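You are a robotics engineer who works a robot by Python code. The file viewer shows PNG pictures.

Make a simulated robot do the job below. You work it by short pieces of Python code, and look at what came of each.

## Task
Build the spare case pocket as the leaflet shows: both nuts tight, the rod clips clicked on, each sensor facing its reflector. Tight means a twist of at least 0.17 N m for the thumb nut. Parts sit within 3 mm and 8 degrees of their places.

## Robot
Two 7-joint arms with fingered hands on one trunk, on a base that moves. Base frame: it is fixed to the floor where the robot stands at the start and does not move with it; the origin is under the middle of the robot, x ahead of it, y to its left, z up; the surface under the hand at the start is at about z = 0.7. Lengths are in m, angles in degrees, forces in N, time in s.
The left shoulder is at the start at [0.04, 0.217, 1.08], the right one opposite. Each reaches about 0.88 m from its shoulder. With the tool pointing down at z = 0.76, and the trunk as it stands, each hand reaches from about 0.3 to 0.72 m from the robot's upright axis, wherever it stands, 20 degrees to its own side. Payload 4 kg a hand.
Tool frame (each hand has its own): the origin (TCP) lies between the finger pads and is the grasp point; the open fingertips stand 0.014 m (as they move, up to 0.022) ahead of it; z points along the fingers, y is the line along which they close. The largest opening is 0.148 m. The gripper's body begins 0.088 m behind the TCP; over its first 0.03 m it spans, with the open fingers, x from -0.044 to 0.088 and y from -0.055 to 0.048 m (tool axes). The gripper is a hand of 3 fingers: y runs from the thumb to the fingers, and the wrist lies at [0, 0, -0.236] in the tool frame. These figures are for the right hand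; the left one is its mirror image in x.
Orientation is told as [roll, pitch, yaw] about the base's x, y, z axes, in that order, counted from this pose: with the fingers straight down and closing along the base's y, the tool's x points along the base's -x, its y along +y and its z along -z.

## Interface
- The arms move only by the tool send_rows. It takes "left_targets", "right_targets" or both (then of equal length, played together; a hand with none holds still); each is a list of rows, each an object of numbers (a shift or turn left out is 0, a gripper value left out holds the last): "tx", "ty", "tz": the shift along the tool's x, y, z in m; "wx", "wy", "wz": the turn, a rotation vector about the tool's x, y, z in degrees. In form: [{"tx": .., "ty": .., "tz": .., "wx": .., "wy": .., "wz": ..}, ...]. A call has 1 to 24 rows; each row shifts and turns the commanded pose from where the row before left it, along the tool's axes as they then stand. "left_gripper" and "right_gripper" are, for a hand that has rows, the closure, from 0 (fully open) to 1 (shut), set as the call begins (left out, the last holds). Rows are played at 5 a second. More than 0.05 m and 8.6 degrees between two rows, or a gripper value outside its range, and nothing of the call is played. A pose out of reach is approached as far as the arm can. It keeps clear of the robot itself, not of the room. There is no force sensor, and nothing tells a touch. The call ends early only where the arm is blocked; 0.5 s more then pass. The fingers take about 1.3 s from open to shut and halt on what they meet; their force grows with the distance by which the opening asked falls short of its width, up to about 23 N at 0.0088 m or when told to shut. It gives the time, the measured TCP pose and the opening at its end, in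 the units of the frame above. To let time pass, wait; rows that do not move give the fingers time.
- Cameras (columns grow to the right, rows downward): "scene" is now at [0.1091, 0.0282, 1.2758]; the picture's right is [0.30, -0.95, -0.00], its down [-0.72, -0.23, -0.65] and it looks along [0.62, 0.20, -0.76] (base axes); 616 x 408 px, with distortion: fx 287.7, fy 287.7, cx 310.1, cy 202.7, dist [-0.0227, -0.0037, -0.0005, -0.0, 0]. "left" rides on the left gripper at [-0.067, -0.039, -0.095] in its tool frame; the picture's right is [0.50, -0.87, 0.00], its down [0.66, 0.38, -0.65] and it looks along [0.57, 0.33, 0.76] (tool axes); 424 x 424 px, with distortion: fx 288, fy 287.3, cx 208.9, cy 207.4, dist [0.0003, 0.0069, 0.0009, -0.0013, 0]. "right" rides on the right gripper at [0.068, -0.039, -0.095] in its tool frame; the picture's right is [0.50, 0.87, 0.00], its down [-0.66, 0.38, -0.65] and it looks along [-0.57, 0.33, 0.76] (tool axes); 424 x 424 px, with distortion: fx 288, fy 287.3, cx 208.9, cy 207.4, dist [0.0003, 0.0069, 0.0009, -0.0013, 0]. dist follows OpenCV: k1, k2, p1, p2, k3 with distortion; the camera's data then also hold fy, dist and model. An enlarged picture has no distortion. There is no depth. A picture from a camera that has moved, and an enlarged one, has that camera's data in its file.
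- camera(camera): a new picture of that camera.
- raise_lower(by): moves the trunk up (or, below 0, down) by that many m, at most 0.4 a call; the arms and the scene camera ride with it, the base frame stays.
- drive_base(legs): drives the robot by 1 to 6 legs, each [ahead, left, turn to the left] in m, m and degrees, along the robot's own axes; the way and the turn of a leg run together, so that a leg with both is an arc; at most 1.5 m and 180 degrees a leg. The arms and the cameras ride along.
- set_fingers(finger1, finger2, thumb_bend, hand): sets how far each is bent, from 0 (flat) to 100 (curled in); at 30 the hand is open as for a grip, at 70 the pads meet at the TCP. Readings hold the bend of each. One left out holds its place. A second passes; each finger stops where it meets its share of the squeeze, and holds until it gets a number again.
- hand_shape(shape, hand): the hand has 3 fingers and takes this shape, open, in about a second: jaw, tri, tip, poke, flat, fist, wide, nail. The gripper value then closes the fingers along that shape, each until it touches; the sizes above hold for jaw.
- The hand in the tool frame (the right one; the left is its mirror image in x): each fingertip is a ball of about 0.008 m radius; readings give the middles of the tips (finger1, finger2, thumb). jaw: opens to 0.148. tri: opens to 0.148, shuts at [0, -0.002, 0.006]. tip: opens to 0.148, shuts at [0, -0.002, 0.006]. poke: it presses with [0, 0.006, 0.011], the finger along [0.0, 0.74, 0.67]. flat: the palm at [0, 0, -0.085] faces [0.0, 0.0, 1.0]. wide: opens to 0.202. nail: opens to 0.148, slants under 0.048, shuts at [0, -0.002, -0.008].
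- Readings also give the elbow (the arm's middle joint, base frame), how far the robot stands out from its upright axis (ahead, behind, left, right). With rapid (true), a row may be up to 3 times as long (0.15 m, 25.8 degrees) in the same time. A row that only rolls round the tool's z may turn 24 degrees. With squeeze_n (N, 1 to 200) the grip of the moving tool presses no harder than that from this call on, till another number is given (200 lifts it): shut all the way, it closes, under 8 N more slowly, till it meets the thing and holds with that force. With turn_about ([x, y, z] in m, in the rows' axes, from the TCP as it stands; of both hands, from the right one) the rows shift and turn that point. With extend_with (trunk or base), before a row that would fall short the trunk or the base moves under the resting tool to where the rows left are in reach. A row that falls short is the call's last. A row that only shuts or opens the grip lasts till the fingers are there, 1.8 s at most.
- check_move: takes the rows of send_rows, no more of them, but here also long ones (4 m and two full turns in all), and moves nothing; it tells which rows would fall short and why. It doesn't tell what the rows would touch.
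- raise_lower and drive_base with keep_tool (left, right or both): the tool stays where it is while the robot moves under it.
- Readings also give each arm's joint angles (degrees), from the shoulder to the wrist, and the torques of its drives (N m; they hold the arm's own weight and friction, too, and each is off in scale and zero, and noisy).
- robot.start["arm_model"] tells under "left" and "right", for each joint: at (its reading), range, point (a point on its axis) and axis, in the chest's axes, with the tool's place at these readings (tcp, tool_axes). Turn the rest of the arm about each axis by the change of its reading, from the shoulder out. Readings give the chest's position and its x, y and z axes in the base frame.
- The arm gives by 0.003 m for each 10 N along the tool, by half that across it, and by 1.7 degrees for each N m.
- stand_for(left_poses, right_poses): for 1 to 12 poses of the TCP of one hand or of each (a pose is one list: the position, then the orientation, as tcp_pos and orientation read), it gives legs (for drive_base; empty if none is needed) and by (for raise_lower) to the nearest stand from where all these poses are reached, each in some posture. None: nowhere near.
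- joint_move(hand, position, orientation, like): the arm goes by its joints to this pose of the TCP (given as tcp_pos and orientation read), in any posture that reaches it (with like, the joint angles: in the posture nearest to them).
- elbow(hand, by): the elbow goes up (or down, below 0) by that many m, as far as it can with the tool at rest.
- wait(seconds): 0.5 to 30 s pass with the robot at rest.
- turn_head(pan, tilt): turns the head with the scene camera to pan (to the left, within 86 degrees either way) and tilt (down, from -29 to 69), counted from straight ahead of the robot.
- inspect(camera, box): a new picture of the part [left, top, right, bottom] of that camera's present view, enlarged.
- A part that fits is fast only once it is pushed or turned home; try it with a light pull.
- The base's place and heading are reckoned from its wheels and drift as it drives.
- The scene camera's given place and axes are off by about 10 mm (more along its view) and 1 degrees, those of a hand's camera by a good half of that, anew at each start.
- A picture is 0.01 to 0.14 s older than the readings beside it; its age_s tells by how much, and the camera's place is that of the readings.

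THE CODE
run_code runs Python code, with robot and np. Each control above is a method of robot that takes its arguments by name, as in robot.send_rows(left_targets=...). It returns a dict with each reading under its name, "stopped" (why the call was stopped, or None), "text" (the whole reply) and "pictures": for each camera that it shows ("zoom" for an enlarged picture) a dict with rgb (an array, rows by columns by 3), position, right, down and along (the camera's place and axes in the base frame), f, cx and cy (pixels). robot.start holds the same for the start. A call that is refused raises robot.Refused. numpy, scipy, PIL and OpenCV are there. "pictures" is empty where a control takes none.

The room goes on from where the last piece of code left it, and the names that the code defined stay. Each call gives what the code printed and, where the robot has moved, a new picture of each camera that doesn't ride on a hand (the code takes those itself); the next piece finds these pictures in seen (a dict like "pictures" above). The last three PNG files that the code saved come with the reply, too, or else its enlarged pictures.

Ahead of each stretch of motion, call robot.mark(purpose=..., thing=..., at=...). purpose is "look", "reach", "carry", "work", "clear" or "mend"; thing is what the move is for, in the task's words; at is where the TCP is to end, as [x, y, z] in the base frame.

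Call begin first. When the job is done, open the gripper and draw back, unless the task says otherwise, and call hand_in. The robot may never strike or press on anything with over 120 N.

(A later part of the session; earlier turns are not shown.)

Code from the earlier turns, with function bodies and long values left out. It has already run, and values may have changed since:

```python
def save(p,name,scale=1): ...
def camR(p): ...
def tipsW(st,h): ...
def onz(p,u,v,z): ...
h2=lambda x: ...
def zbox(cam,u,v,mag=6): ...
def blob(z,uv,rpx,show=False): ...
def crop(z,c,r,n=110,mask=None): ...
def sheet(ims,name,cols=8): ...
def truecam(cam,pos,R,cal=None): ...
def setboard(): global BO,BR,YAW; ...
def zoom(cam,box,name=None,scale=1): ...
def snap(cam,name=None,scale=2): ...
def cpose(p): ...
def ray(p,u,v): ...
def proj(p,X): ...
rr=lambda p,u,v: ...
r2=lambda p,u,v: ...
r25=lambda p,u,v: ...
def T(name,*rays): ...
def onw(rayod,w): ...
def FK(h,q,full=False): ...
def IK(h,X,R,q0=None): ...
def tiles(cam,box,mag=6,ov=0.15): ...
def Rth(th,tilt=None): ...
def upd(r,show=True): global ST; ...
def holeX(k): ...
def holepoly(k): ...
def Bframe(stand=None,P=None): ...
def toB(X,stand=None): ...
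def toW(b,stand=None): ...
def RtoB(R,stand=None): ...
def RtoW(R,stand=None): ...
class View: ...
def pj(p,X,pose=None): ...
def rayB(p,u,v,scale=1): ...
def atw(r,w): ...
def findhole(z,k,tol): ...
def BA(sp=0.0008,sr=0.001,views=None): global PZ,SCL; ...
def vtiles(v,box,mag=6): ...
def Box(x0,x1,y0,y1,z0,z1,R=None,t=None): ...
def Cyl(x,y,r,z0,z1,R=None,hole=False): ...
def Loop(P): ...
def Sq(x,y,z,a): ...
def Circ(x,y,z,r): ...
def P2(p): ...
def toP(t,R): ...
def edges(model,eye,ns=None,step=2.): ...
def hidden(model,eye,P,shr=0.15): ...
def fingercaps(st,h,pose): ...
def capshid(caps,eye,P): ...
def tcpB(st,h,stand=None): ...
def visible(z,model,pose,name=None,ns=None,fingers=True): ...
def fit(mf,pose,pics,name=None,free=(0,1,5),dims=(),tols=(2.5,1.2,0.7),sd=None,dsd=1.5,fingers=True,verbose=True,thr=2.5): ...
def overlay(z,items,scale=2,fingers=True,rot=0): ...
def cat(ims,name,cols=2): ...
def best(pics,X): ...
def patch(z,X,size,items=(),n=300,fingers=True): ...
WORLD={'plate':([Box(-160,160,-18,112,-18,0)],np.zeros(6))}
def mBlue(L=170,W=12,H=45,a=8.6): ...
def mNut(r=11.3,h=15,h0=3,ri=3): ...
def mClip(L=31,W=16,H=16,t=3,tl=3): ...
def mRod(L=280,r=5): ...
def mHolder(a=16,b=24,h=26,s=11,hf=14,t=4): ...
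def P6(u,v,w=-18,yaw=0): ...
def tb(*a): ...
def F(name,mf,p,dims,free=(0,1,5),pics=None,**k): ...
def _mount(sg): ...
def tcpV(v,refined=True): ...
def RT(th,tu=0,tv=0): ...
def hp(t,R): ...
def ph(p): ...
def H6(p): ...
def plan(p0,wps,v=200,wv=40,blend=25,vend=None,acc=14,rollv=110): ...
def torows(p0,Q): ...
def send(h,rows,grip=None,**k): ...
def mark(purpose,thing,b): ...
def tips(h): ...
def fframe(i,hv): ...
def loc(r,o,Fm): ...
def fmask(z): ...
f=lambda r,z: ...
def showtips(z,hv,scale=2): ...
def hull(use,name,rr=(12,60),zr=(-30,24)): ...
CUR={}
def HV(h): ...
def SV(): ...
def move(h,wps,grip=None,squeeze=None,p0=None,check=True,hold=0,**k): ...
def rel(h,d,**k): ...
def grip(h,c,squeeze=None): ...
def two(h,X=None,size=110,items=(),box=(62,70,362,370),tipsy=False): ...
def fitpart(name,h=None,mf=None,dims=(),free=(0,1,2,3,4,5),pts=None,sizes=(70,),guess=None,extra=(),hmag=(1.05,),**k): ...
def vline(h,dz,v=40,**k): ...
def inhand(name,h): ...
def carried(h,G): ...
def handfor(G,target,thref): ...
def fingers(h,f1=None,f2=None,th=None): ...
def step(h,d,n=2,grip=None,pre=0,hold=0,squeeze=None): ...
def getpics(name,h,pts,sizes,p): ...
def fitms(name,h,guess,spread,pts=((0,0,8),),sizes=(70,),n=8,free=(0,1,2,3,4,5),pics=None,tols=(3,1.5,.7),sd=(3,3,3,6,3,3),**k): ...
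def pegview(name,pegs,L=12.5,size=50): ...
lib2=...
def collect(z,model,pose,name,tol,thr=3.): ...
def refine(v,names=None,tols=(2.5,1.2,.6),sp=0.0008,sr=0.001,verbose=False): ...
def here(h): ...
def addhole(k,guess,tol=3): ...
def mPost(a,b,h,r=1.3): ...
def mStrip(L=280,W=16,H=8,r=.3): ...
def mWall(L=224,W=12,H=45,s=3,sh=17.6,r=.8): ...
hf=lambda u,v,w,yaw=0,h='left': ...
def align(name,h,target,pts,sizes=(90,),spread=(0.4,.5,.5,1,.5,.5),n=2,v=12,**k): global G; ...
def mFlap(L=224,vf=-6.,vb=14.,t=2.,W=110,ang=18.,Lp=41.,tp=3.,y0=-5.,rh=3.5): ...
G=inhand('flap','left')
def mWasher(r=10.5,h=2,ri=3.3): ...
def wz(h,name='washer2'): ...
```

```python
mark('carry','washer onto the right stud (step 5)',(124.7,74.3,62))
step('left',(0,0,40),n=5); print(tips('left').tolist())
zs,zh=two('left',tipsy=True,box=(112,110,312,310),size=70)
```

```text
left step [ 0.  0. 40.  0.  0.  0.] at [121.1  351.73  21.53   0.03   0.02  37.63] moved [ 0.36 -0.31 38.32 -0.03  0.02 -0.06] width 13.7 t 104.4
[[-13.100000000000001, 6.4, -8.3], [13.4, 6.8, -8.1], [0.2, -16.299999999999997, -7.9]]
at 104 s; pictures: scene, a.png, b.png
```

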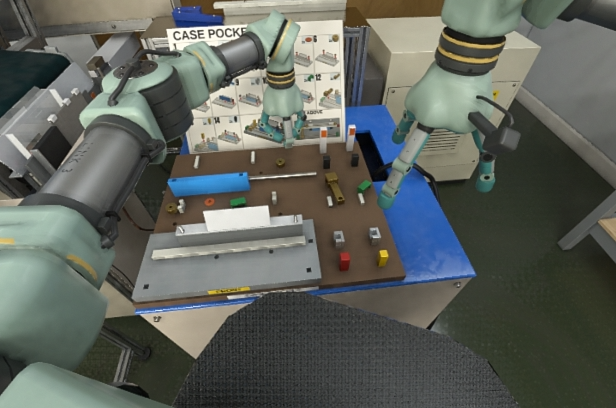

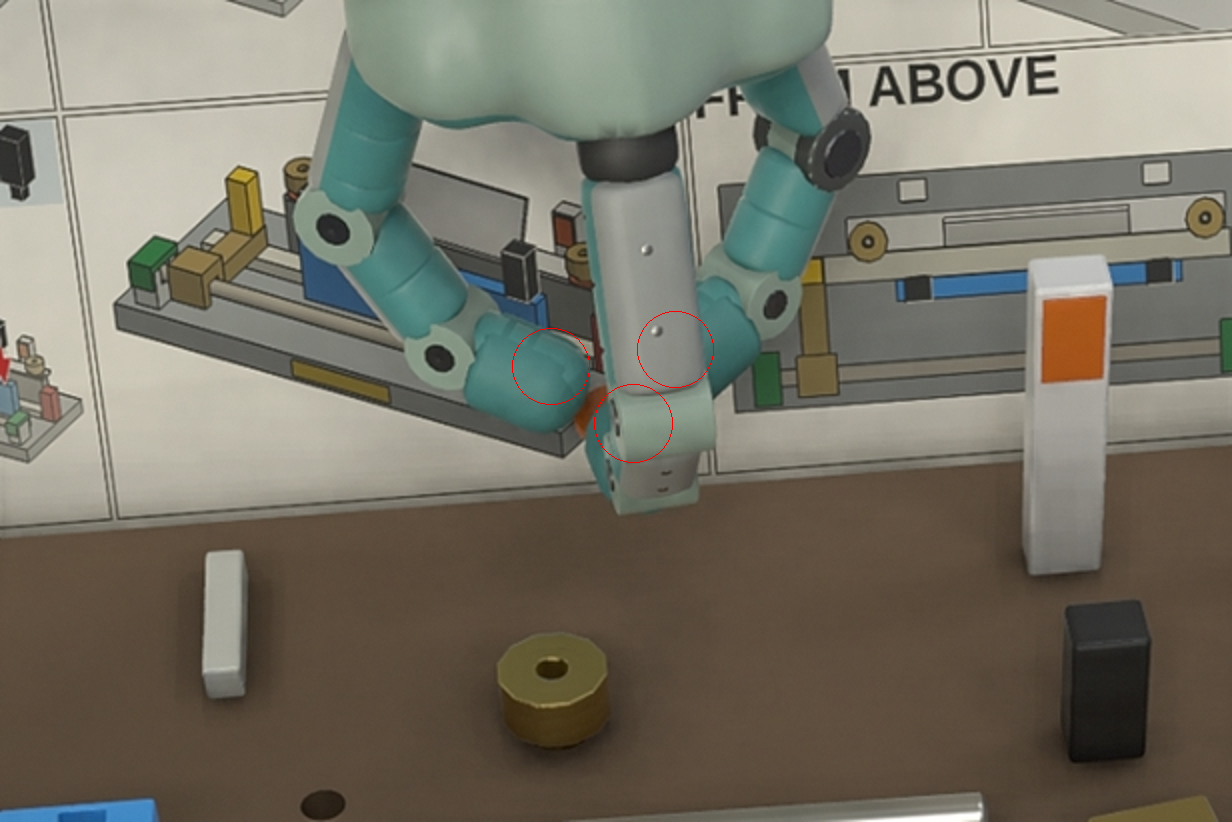

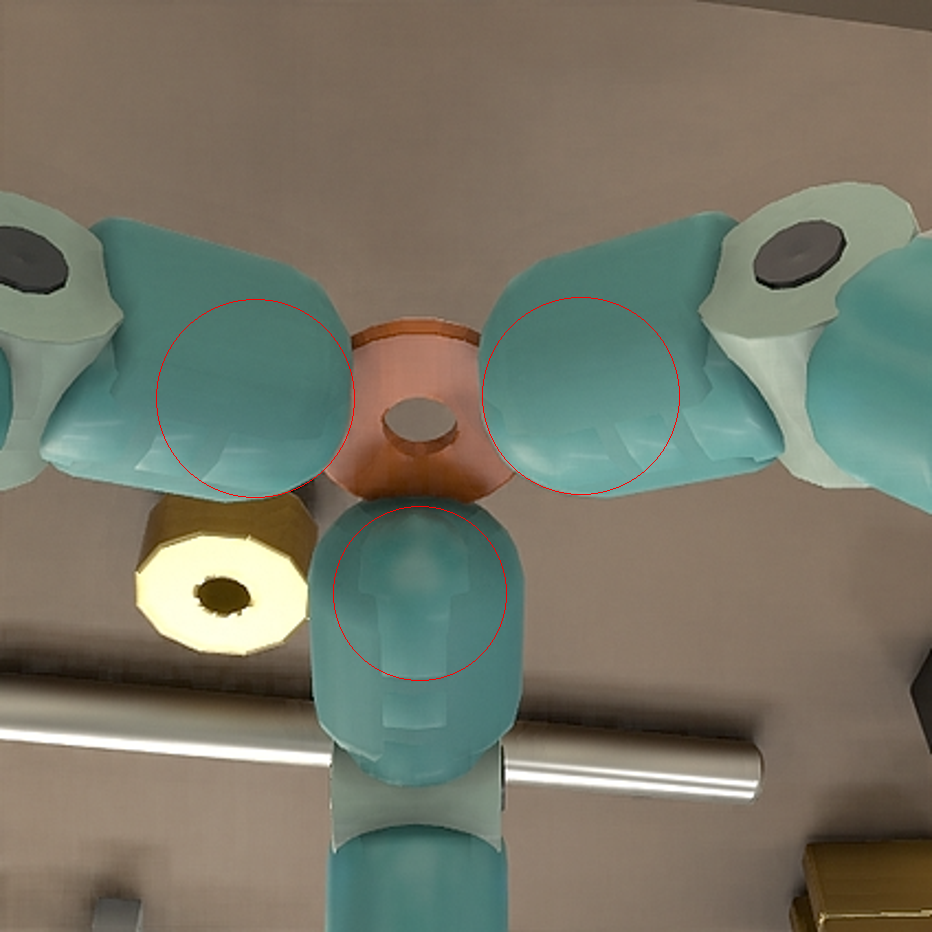

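```python
lib2=lib2.replace("""        out.append((t+R@(tip+e*4+[0,0,2]),t+R@(tip+e*6+[0,0,-18]),13.)); out.append((t+R@(tip+e*6+[0,0,-18]),t+R@(e*(40+.25*r)+[0,0,-52]),12.)); out.append((t+R@(e*(40+.25*r)+[0,0,-52]),t+R@(e*34+[0,0,-95]),12.))""",
"""        th=abs(tip[0])<2.5 and tip[1]<0; sl=np.radians(70 if tip[2]<-4 else np.interp(r,[8,27,82],[40,30,0] if th else [62,50,0]))
        dip=tip+22*(e*np.sin(sl)-[0,0,np.cos(sl)]); pip=e*np.interp(r,[8,27,82],[48,55,66])*(1.1 if tip[2]<-4 else 1)+[0,0,-46 if tip[2]<-4 or th else -40]; b=tip+2*(e*np.cos(sl)+[0,0,np.sin(sl)])+2*(e*np.sin(sl)-[0,0,np.cos(sl)])
        out.append((t+R@b,t+R@dip,11.6)); out.append((t+R@dip,t+R@pip,12.)); out.append((t+R@pip,t+R@(e*38+[0,0,-92]),13.))""")
exec(lib2)
def holdfit(name,h,size=45,free=(0,1,2),G0=None,**k):
    hv=HV(h); m,p=WORLD[name]; p=carried(h,G if G0 is None else G0); t,R=P2(p); z=hv.span(t+R[:,2]*k.pop('zc',2),size)
    q,_=fit(m,p,[z],name,free=free,**{'tols':(1.5,.7,.35),**k}); WORLD[name]=(m,q); return q,z
t,R=ph(here('left')); G=(R.T@np.array([0,0,-1.2]),R.T@np.eye(3))
q,z=holdfit('washer2','left',sd=[2,2,.2,2,2,1]); G=inhand('washer2','left'); print('in hand',G[0])
move('left',[(122,335,75,36),(124.7,110,100,5),hf(124.7,74.3,90)*[1,1,1,0,0,0],np.r_[124.7,74.3,75,0,0,0]],v=170,acc=10,blend=(30,20,8))
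q,z=holdfit('washer2','left',sd=[1,1,.1,2,2,1])
def mStud(r=3.,h=17.3,rt=2.,ht=18.5,h0=3.): return [Cyl(0,0,r,h0,h),Circ(0,0,ht,rt)]
WORLD['stud2']=(mStud(),P6(124.7,74.2,45)); W_=WORLD['wall']; WORLD['wall']=(W_[0][:1],W_[1])
pics=[SV().span([124.7,74.2,58],50),HV('left').span([124.7,74.2,60],45)]
p,d=fit(mStud,WORLD['stud2'][1],pics,'stud2',free=(0,1),dims=[3,17.3,2,18.5,3],dsd=.5,tols=(1,.6,.35)); WORLD['stud2']=(mStud(*d),p)
it=[(k,*WORLD[k]) for k in ('stud2','washer2')]
cat([patch(z,[124.7,74.2,65],50,it,620) for z in pics],'a.png')
```

```text
washer2 pose [122.18 350.63  20.3   -0.     0.     0.  ]  sd [0.08 0.16 0.19] n 30 med 0.09
in hand [ 1.5271 -0.1886  1.233 ]
left rows 14 at [125.09  74.69  74.79  -0.33  -0.02   0.37] err [ 0.39  0.39 -0.21 -0.33 -0.02  0.37] holes 3 width 13.6 t 107.7
washer2 pose [125.44  73.04  73.55  -0.36  -0.01 -37.25]  sd [0.08 0.09 0.1 ] n 33 med 0.14
stud2 pose [124.76  74.26  45.     0.     0.     0.  ] dims [ 2.95 16.8   2.49 18.28  3.49] sd [0.05 0.06 0.04 0.17 0.29 0.42 0.12] n 61 med 0.04
at 108 s; pictures: scene, a.png
```

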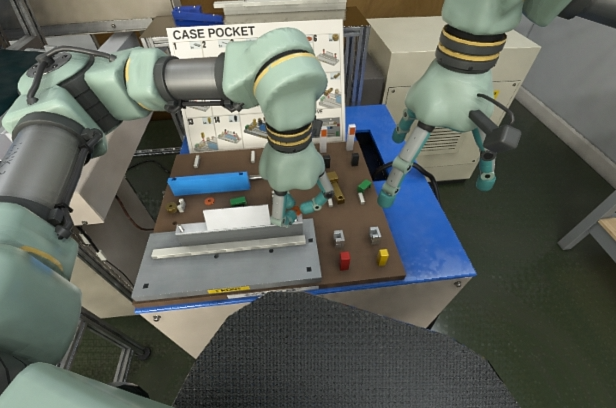

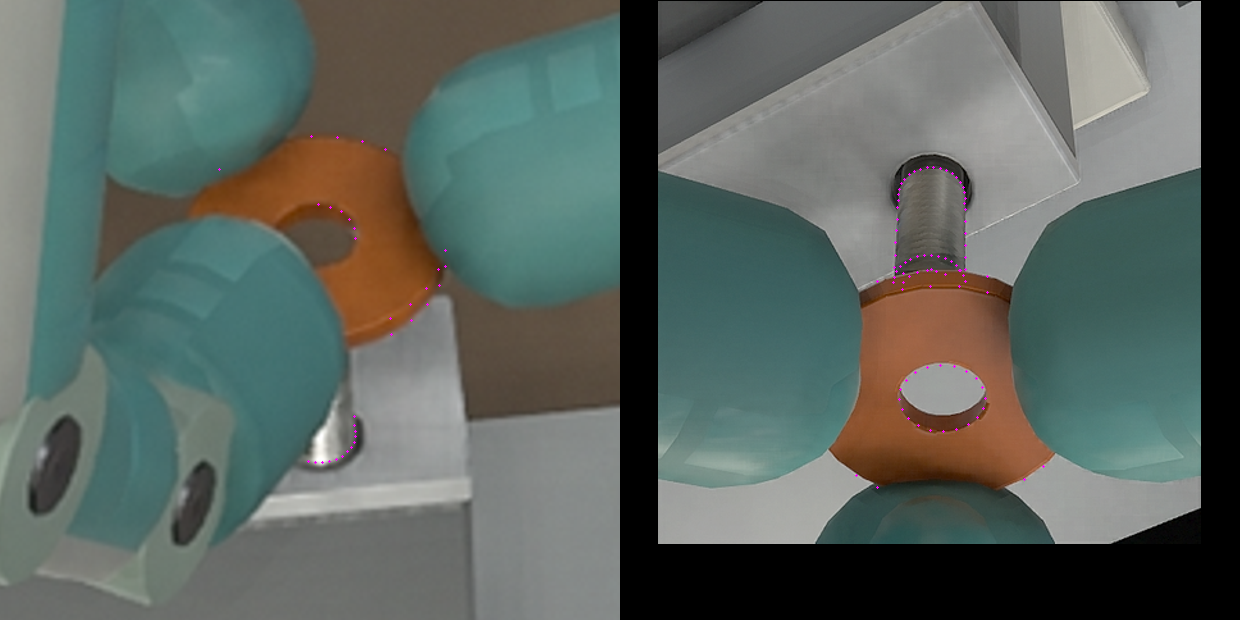

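```python
def both(name,h,size=45,free=(0,1,2),zc=2,guess=None,show=None,**k):
    m,p=WORLD[name]; p=np.array(p if guess is None else guess,float); t,R=P2(p); X=t+R[:,2]*zc; pics=[SV().span(X,size),HV(h).span(X,size)]
    q,_=fit(m,p,pics,name,free=free,**{'tols':(1.5,.7,.35),**k}); WORLD[name]=(m,q)
    cat([patch(z,X,size,[(n,*WORLD[n]) for n in [name]+list(show or [])],620) for z in pics],'a.png'); return q
both('washer2','left',free=(0,1,2,3,4),sd=[1,1,1,1,1,1]); G=inhand('washer2','left'); print(G[0])
def toxy(name,h,xyz,**k):
    """shift the hand so that the part's origin comes to xyz"""
    p0=here(h); d=np.array(xyz,float)-WORLD[name][1][:3]; return move(h,[p0+np.r_[d[:2],d[2]*.4,0,0,0],p0+np.r_[d,0,0,0]],**{'v':15,'blend':1,**k})
toxy('washer2','left',(124.76,74.26,64.5))
both('washer2','left',guess=carried('left',G),show=['stud2'])
```

```text
washer2 pose [125.51  73.09  73.62   0.09  -0.57 -37.25]  sd [0.06 0.06 0.08 0.56 0.7 ] n 51 med 0.10
[ 1.5977 -0.4044  1.1836]
left rows 4 at [124.58  75.55  65.29  -0.26  -0.07   0.42] err [ 0.23 -0.31 -0.39  0.07 -0.05  0.04] holes 3 width 13.6 t 108.9
washer2 pose [125.06  74.06  64.25   0.16  -0.62 -37.21]  sd [0.06 0.06 0.08] n 54 med 0.12
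at 109 s; pictures: scene, a.png
```

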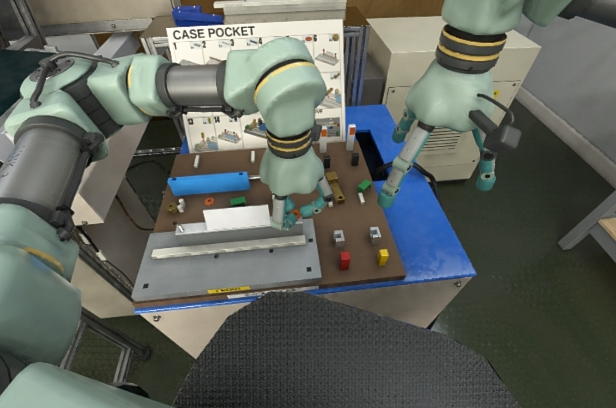

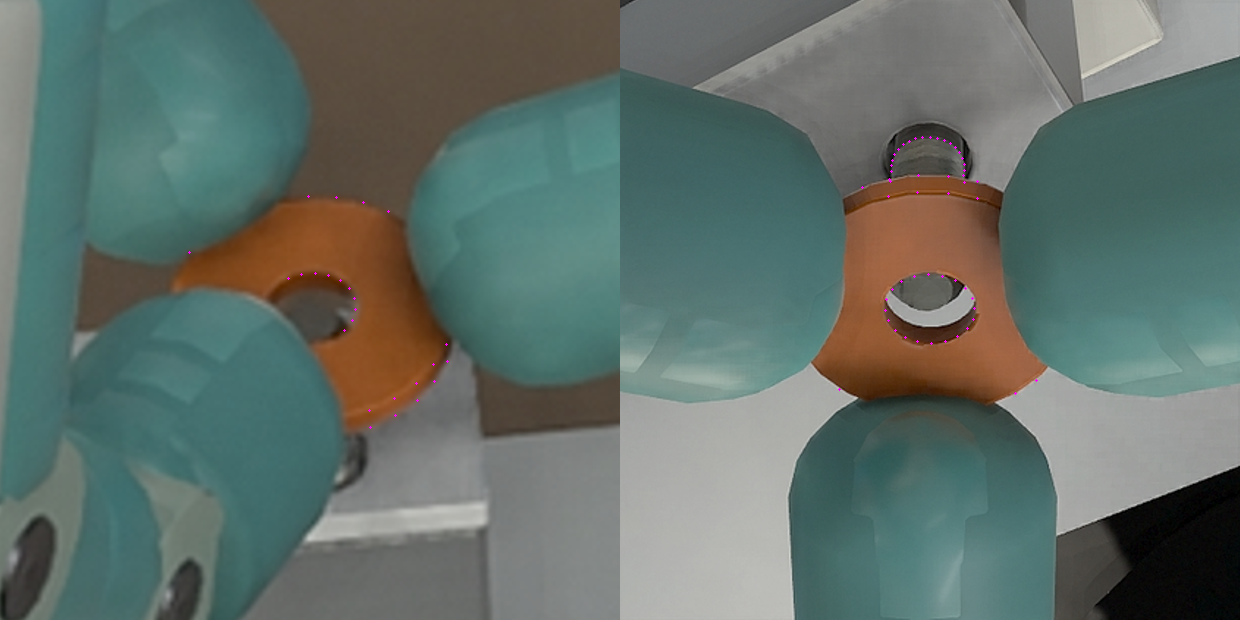

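```python
G=inhand('washer2','left')
p0=here('left'); move('left',[p0+[-0.2,0.1,-3,0,0,0],p0+[-0.2,0.1,-15,0,0,0]],v=20,acc=2,blend=1)
both('washer2','left',guess=carried('left',G),show=['stud2'])
```

```text
left rows 6 at [125.    76.34  51.03  -0.24  -0.05   0.31] err [ 0.63  0.69  0.74  0.02  0.03 -0.11] holes 3 width 13.7 t 110.4
washer2 pose [125.33  74.8   49.82   0.18  -0.6  -37.32]  sd [0.07 0.09 0.12] n 42 med 0.10
at 110 s; pictures: scene, a.png
```

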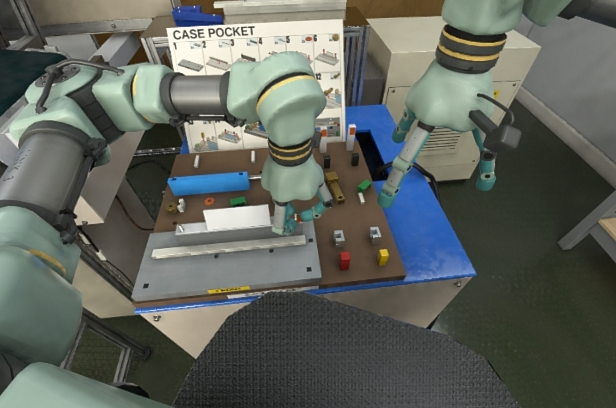

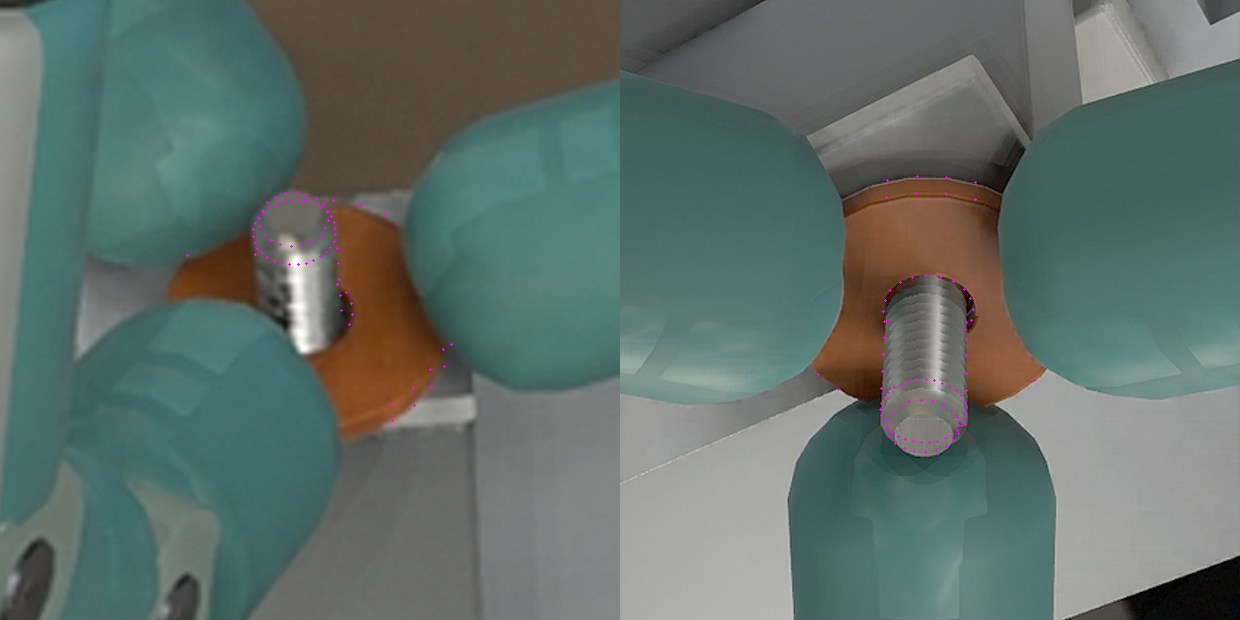

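```python
z=CUR['scene'][1].span([-59,200,-16],90); p,d=fit(mWasher(),P6(-59,200),[z],'washer1',free=(0,1),tols=(3,1.5,.5),fingers=False); WORLD['washer1']=(mWasher(),p)
mark('clear','washer on the right stud (step 5)',(124.7,76,100))
p0=here('left'); send('left',[{}]*2+torows(p0,plan(p0,[p0+[0,0,25,0,0,0]],v=80)),0.81)
mark('mend','the washer that was nudged toward the blue wall (step 5)',(p[0],p[1]-10,-15))
move('left',[(122,85,108,3),(60,160,108,15),(p[0],p[1]-11,60,30),(p[0],p[1]-10.5,2,30)],grip=0.98,blend=(15,40,25)); print(tips('left').tolist())
WORLD['washer2']=(mWasher(),P6(124.8,74.3,48)); sv=SV(); z2=sv.span([124.8,74.3,50],50); q,_=fit(mWasher(),WORLD['washer2'][1],[z2],'washer2',free=(0,1),tols=(1.5,.7,.4))
zs,zh=two('left',size=120); patch(z2,[124.8,74.3,52],50,[('washer2',mWasher(),q)],500).save('c.png')
```

```text
washer1 pose [-59.46 200.34 -18.     0.     0.     0.  ]  sd [0.06 0.07] n 69 med 0.06
left rows 11 at [-59.64 191.23   1.49   0.3   -0.33  29.79] err [-0.17  1.38 -0.51  0.3  -0.33 -0.21] holes 2 width 3.8 t 115.4
[[-8.4, 4.5, -9.5], [7.8, 4.3, -9.0], [-0.2, -9.6, -9.299999999999999]]
washer2 pose [125.24  74.78  48.     0.     0.     0.  ]  sd [0.06 0.09] n 55 med 0.15
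at 115 s; pictures: scene, a.png, b.png, c.png
```

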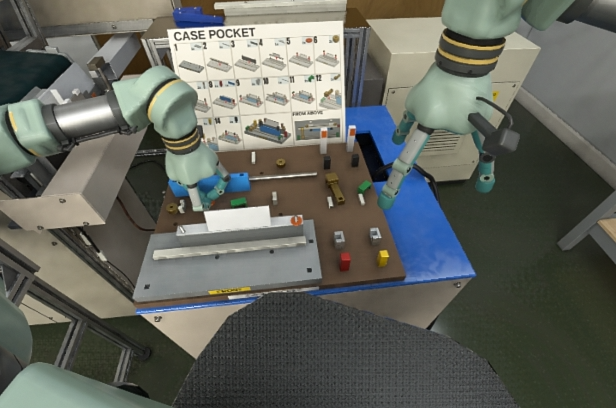

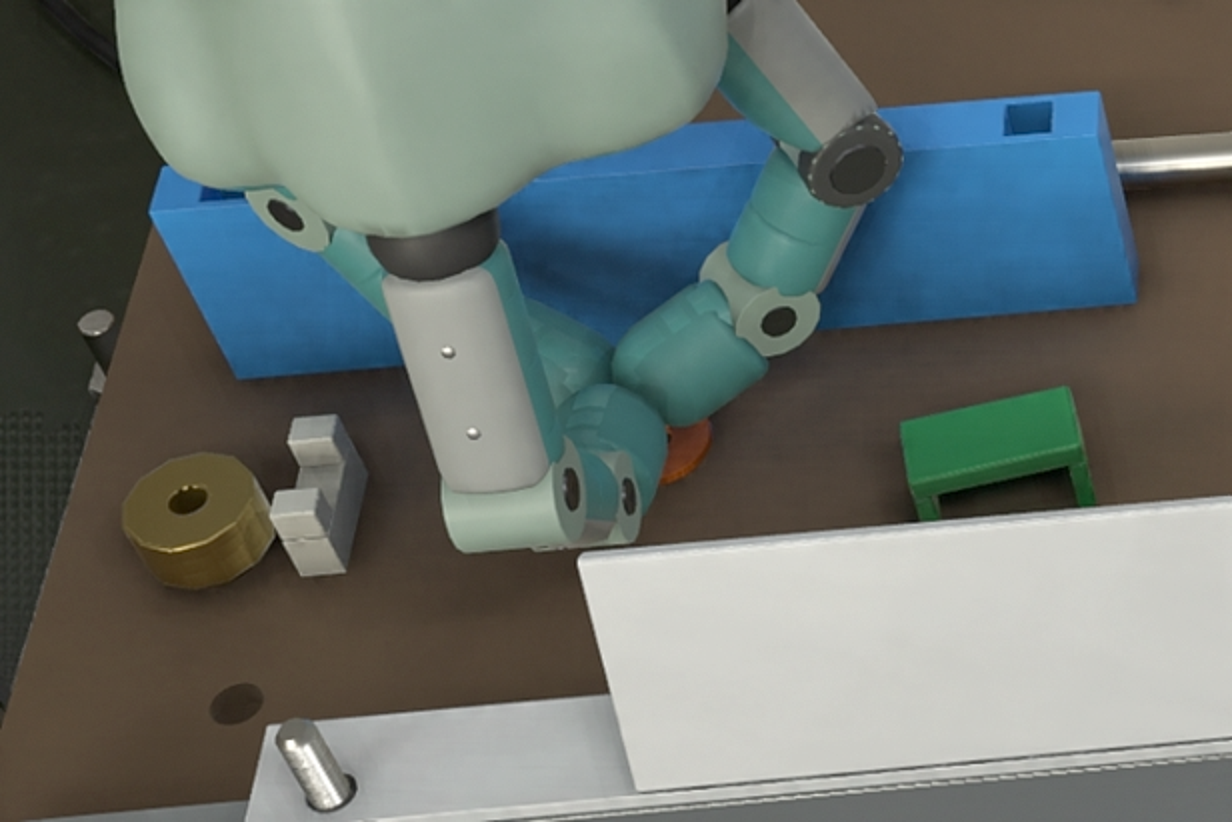

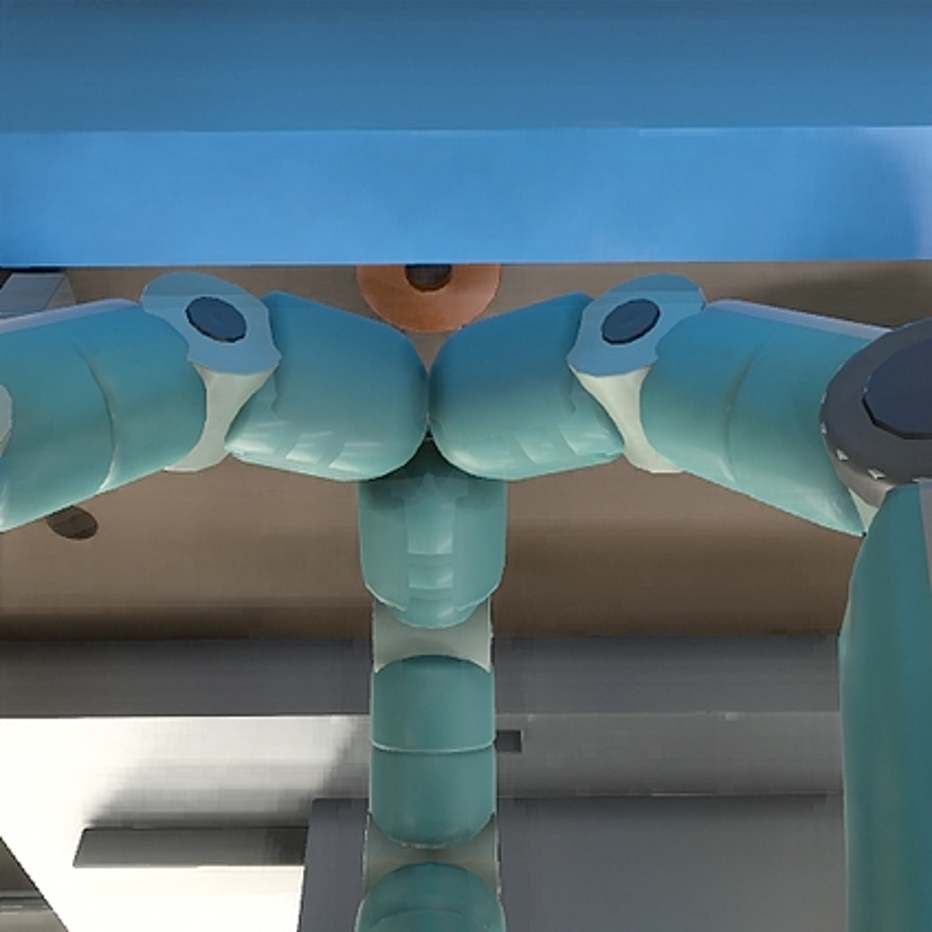

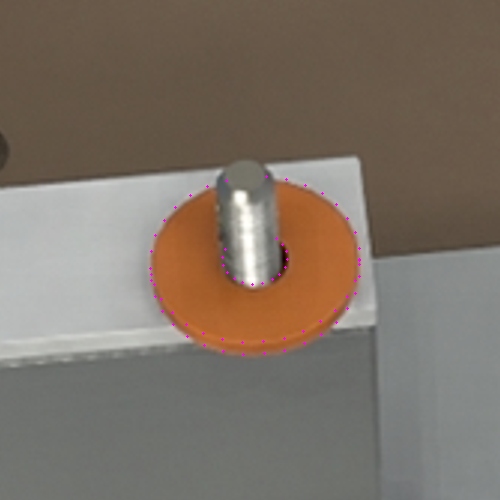

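```python
hv=HV('left')
for nm,i,r in (('PIP th',2,rayB(zs,858,165,2)),('DIP th',2,rayB(zs,779,321,2)),('PIP f1',0,rayB(zs,286,213,2))):
    o,Fm=fframe(i,hv); a,d=loc(r,o,Fm); print(nm,[np.round(a+d*(np.sign(a[1])*w-a[1])/d[1],1) for w in (8.5,9.5)])
move('left',[(-59.5,190.2,-8,30),(-59.5,190.2,-18.6,30)],v=35,blend=2); print(tips('left').tolist())
zs,zh=two('left',size=120)
```

```text
PIP th [array([ 52.5,   8.5, -37.8]), array([ 52.2,   9.5, -38.7])]
DIP th [array([ 30.3,   8.5, -11.6]), array([ 30.1,   9.5, -12.5])]
PIP f1 [array([ 51.9,  -8.5, -38. ]), array([ 50.3,  -9.5, -39.6])]
left rows 4 at [-58.8  189.92 -16.     0.36   0.24  29.7 ] err [ 0.7  -0.28  2.6   0.36  0.24 -0.3 ] holes 2 width 3.8 t 116.4
[[-8.4, 4.5, -9.5], [7.8, 4.3, -9.0], [-0.2, -9.6, -9.299999999999999]]
at 116 s; pictures: scene, a.png, b.png
```

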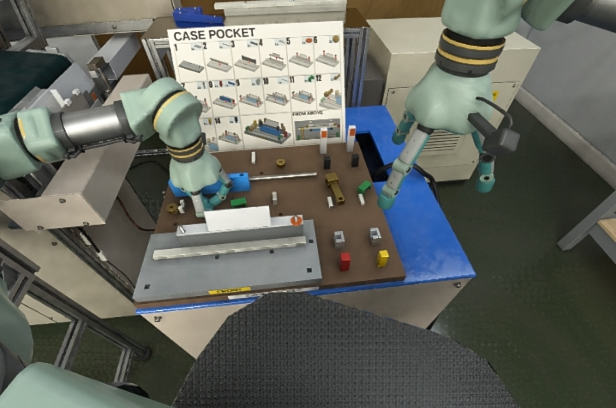

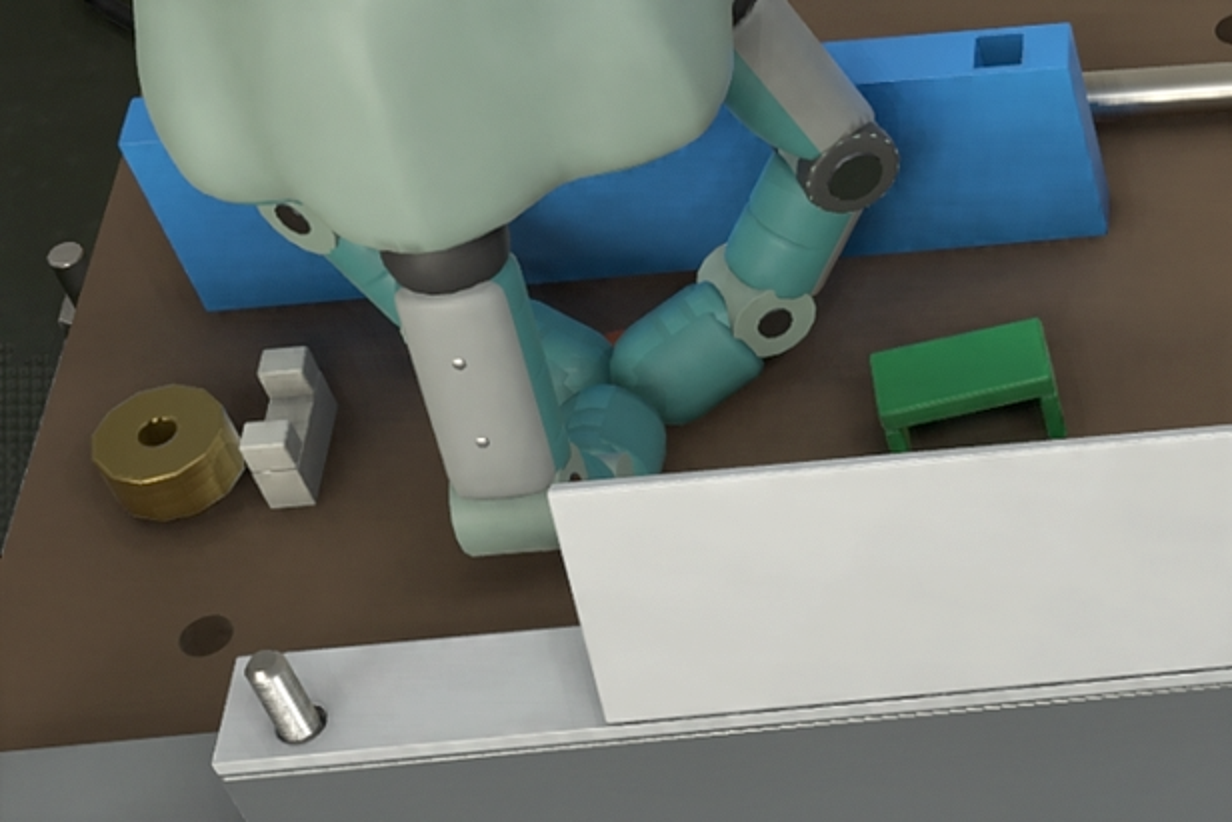

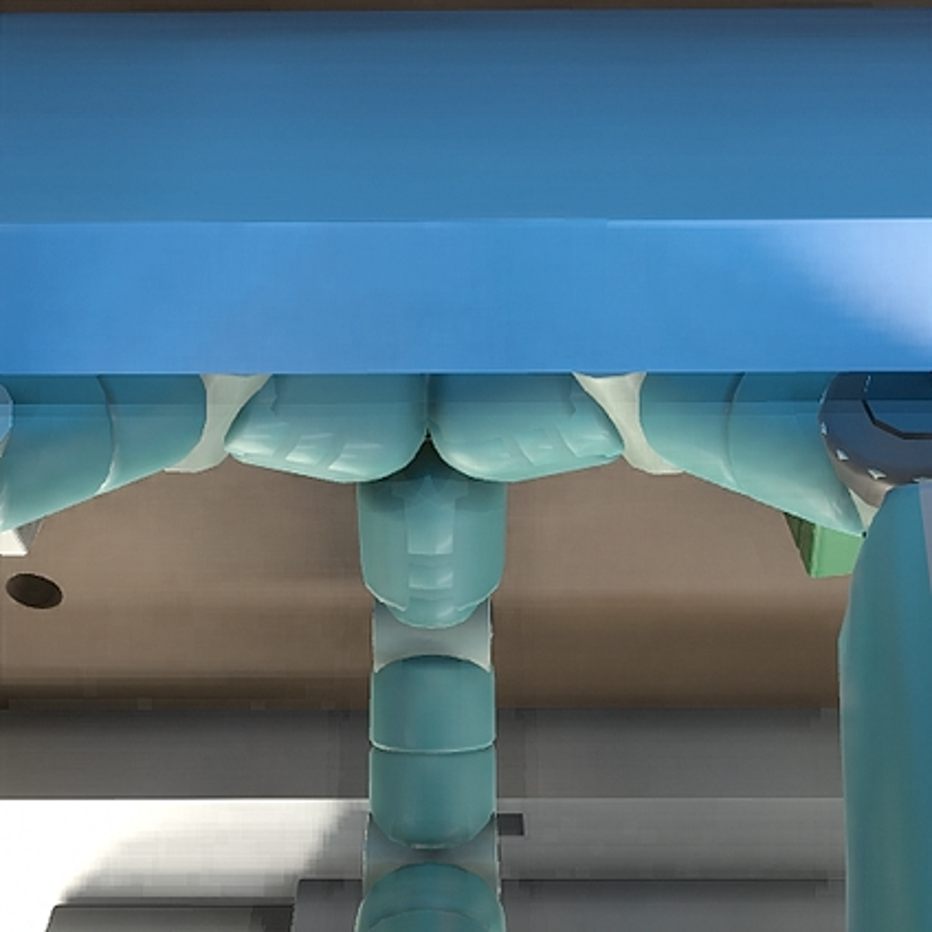

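```python
p0=here('left'); move('left',[p0+[3,-19,0.8,0,0,0],p0+[3,-19,10,0,0,0]],v=25,blend=.5)
zs,zh=two('left',size=120)
```

```text
left rows 7 at [-55.48 170.96  -7.48  -0.06   0.19  30.18] err [ 0.32  0.05 -1.48 -0.42 -0.05  0.48] holes 1 width 3.7 t 118.1
at 118 s; pictures: scene, a.png, b.png
```

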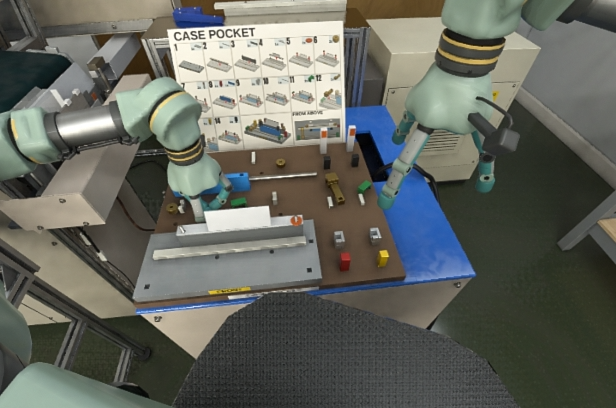

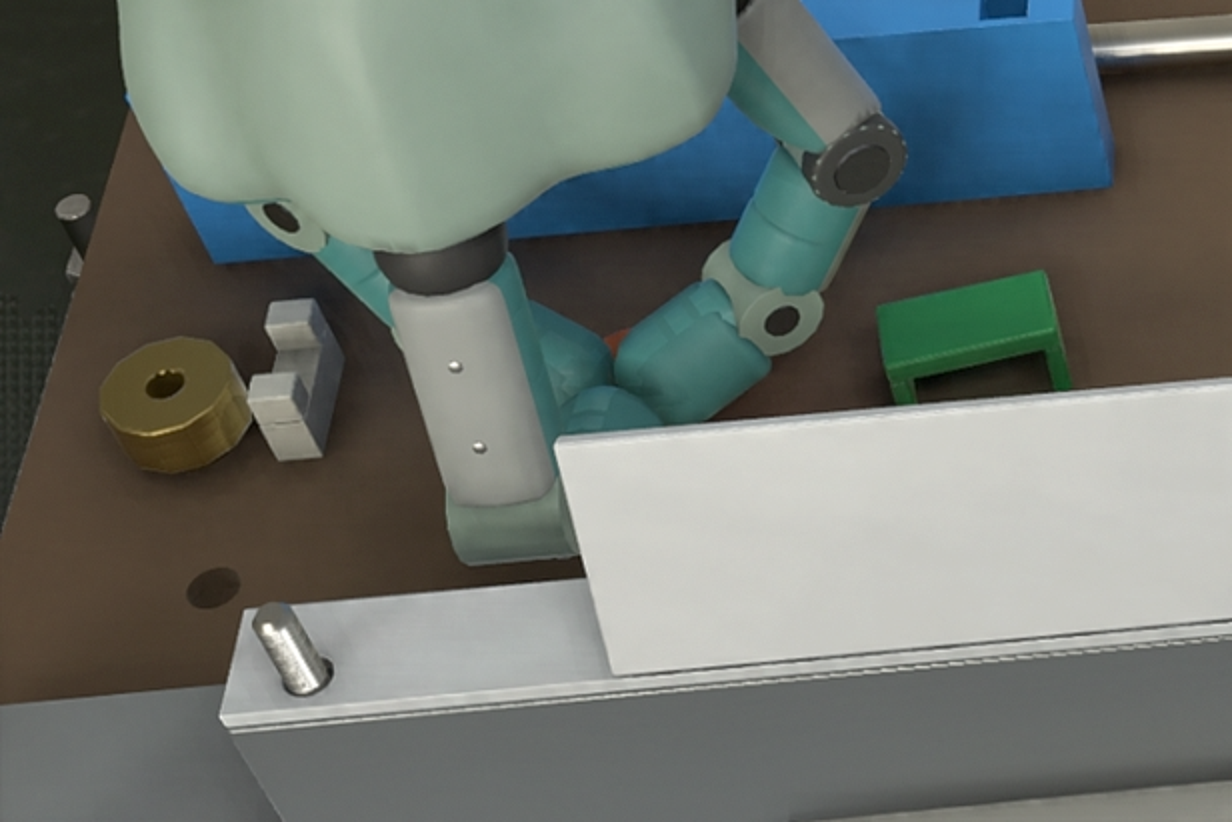

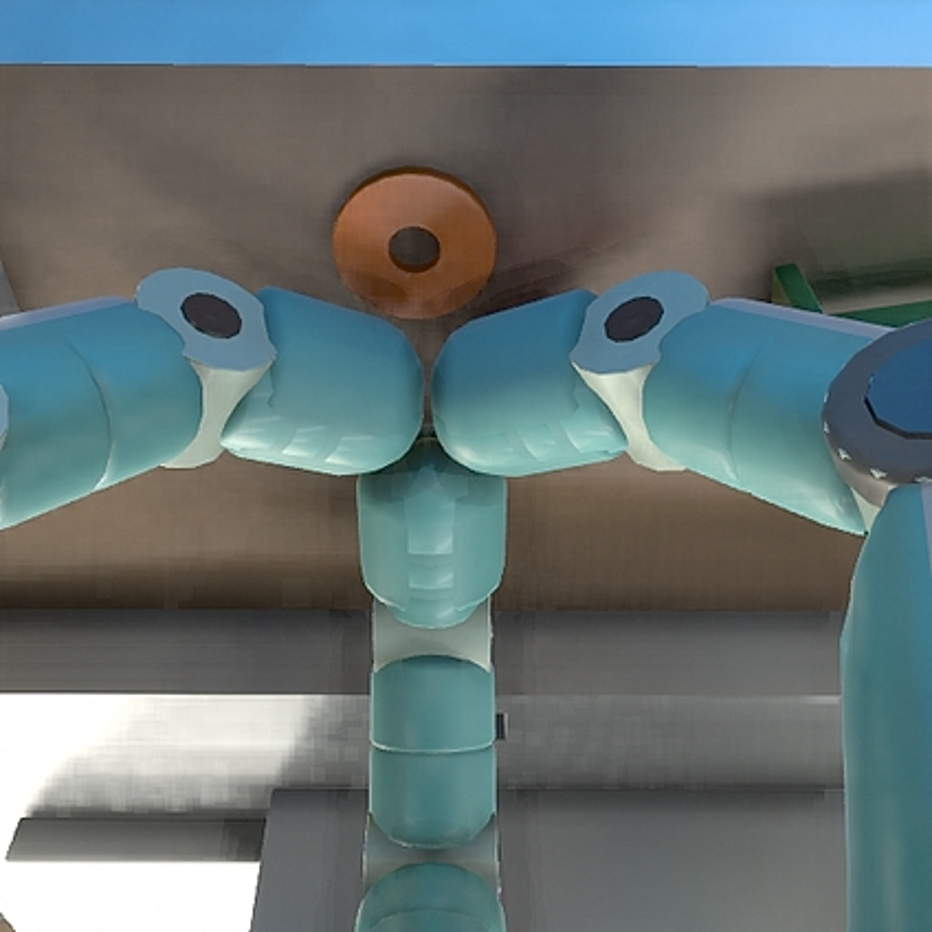

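```python
X=atw(rayB(zh,414,248,2.2),-16); print(X)
p,d=fit(mWasher(),P6(X[0],X[1]),[zh],'washer1',free=(0,1),tols=(1.5,.7,.4)); WORLD['washer1']=(mWasher(),p)
fitpart('blue',None,pts=[(-70,0,30),(70,0,30)],sizes=(90,),free=(0,1,3,5))
if p[1]<187:
    mark('reach','washer (step 5)',(p[0],p[1],-17.5))
    move('left',[(p[0],min(p[1],184),-7.5,30),(p[0],min(p[1],184),-18.6,30)],grip=0.81,v=18,blend=2); print(tips('left').tolist())
zs,zh=two('left',tipsy=True)
```

```text
[-57.1359 188.9262 -16.    ]
washer1 pose [-57.1 188.6 -18.    0.    0.    0. ]  sd [0.05 0.05] n 68 med 0.06
blue pose [-55.62 232.43 -17.86   0.26   0.    -0.06]  sd [0.04 0.08 0.16 0.06] n 164 med 0.07
at 118 s; pictures: a.png, b.png
```

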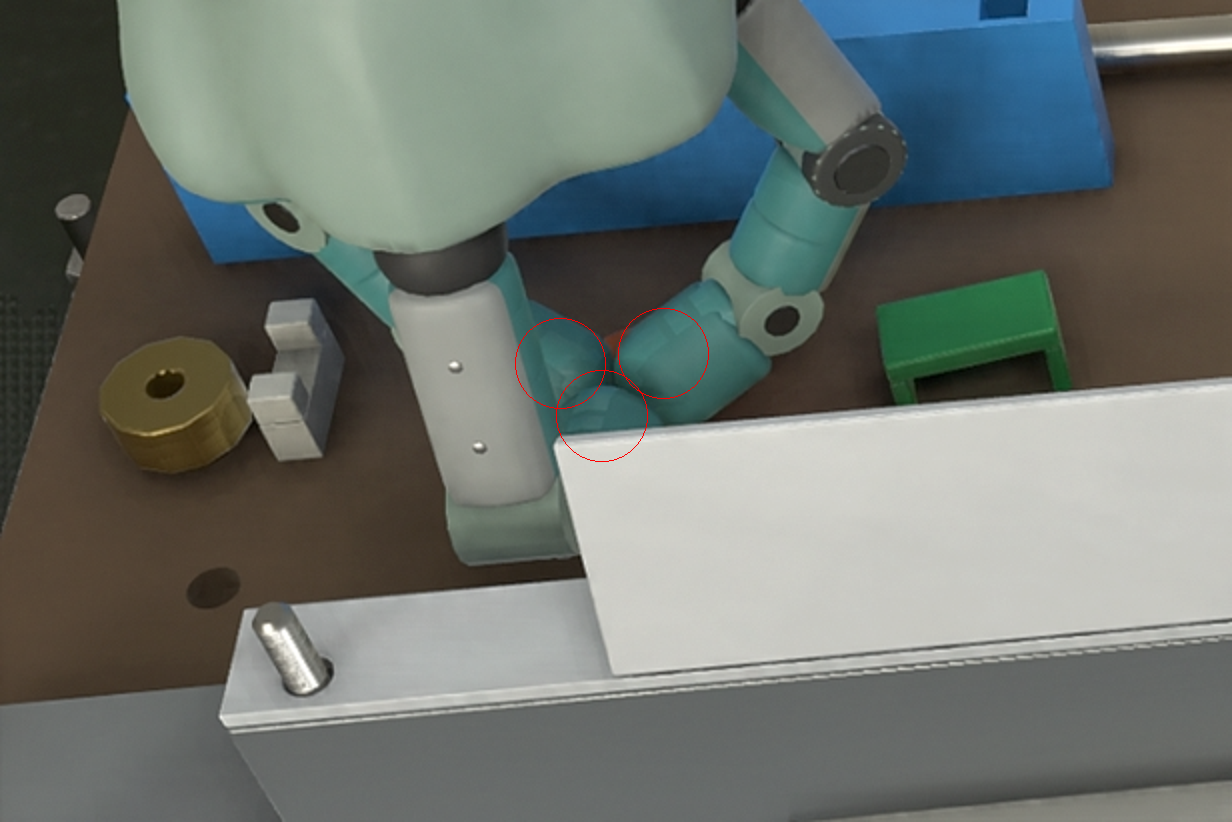

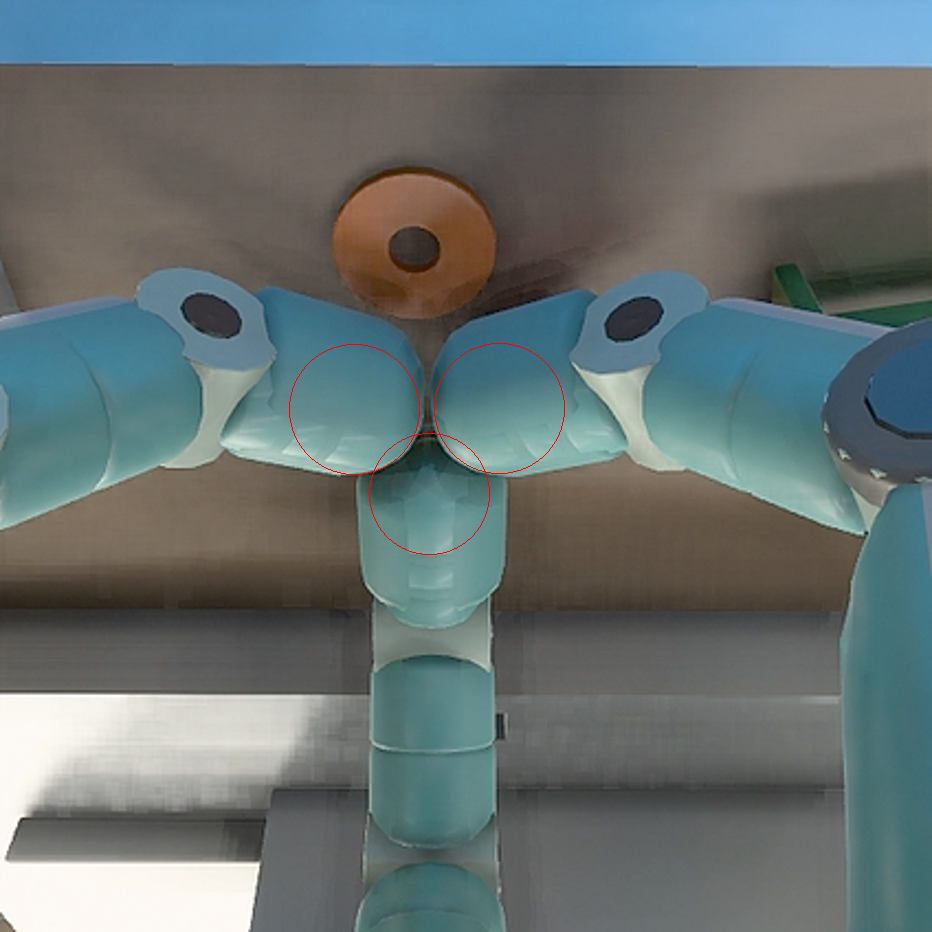

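```python
mark('reach','washer (step 5)',(-57.1,186,-17.5))
move('left',[(-57.1,186,-7.5,30),(-57.1,186,-18.8,30)],grip=0.81,v=18,blend=2); print(tips('left').tolist())
zs,zh=two('left',tipsy=True)
```

```text
left rows 8 at [-57.36 185.82 -17.42   0.29   0.21  29.74] err [-0.26 -0.18  1.38  0.29  0.21 -0.26] holes 2 width 27.3 t 119.9
[[-18.3, 11.1, -7.2], [18.9, 11.4, -8.9], [0.7, -21.8, -8.3]]
at 120 s; pictures: scene, a.png, b.png
```

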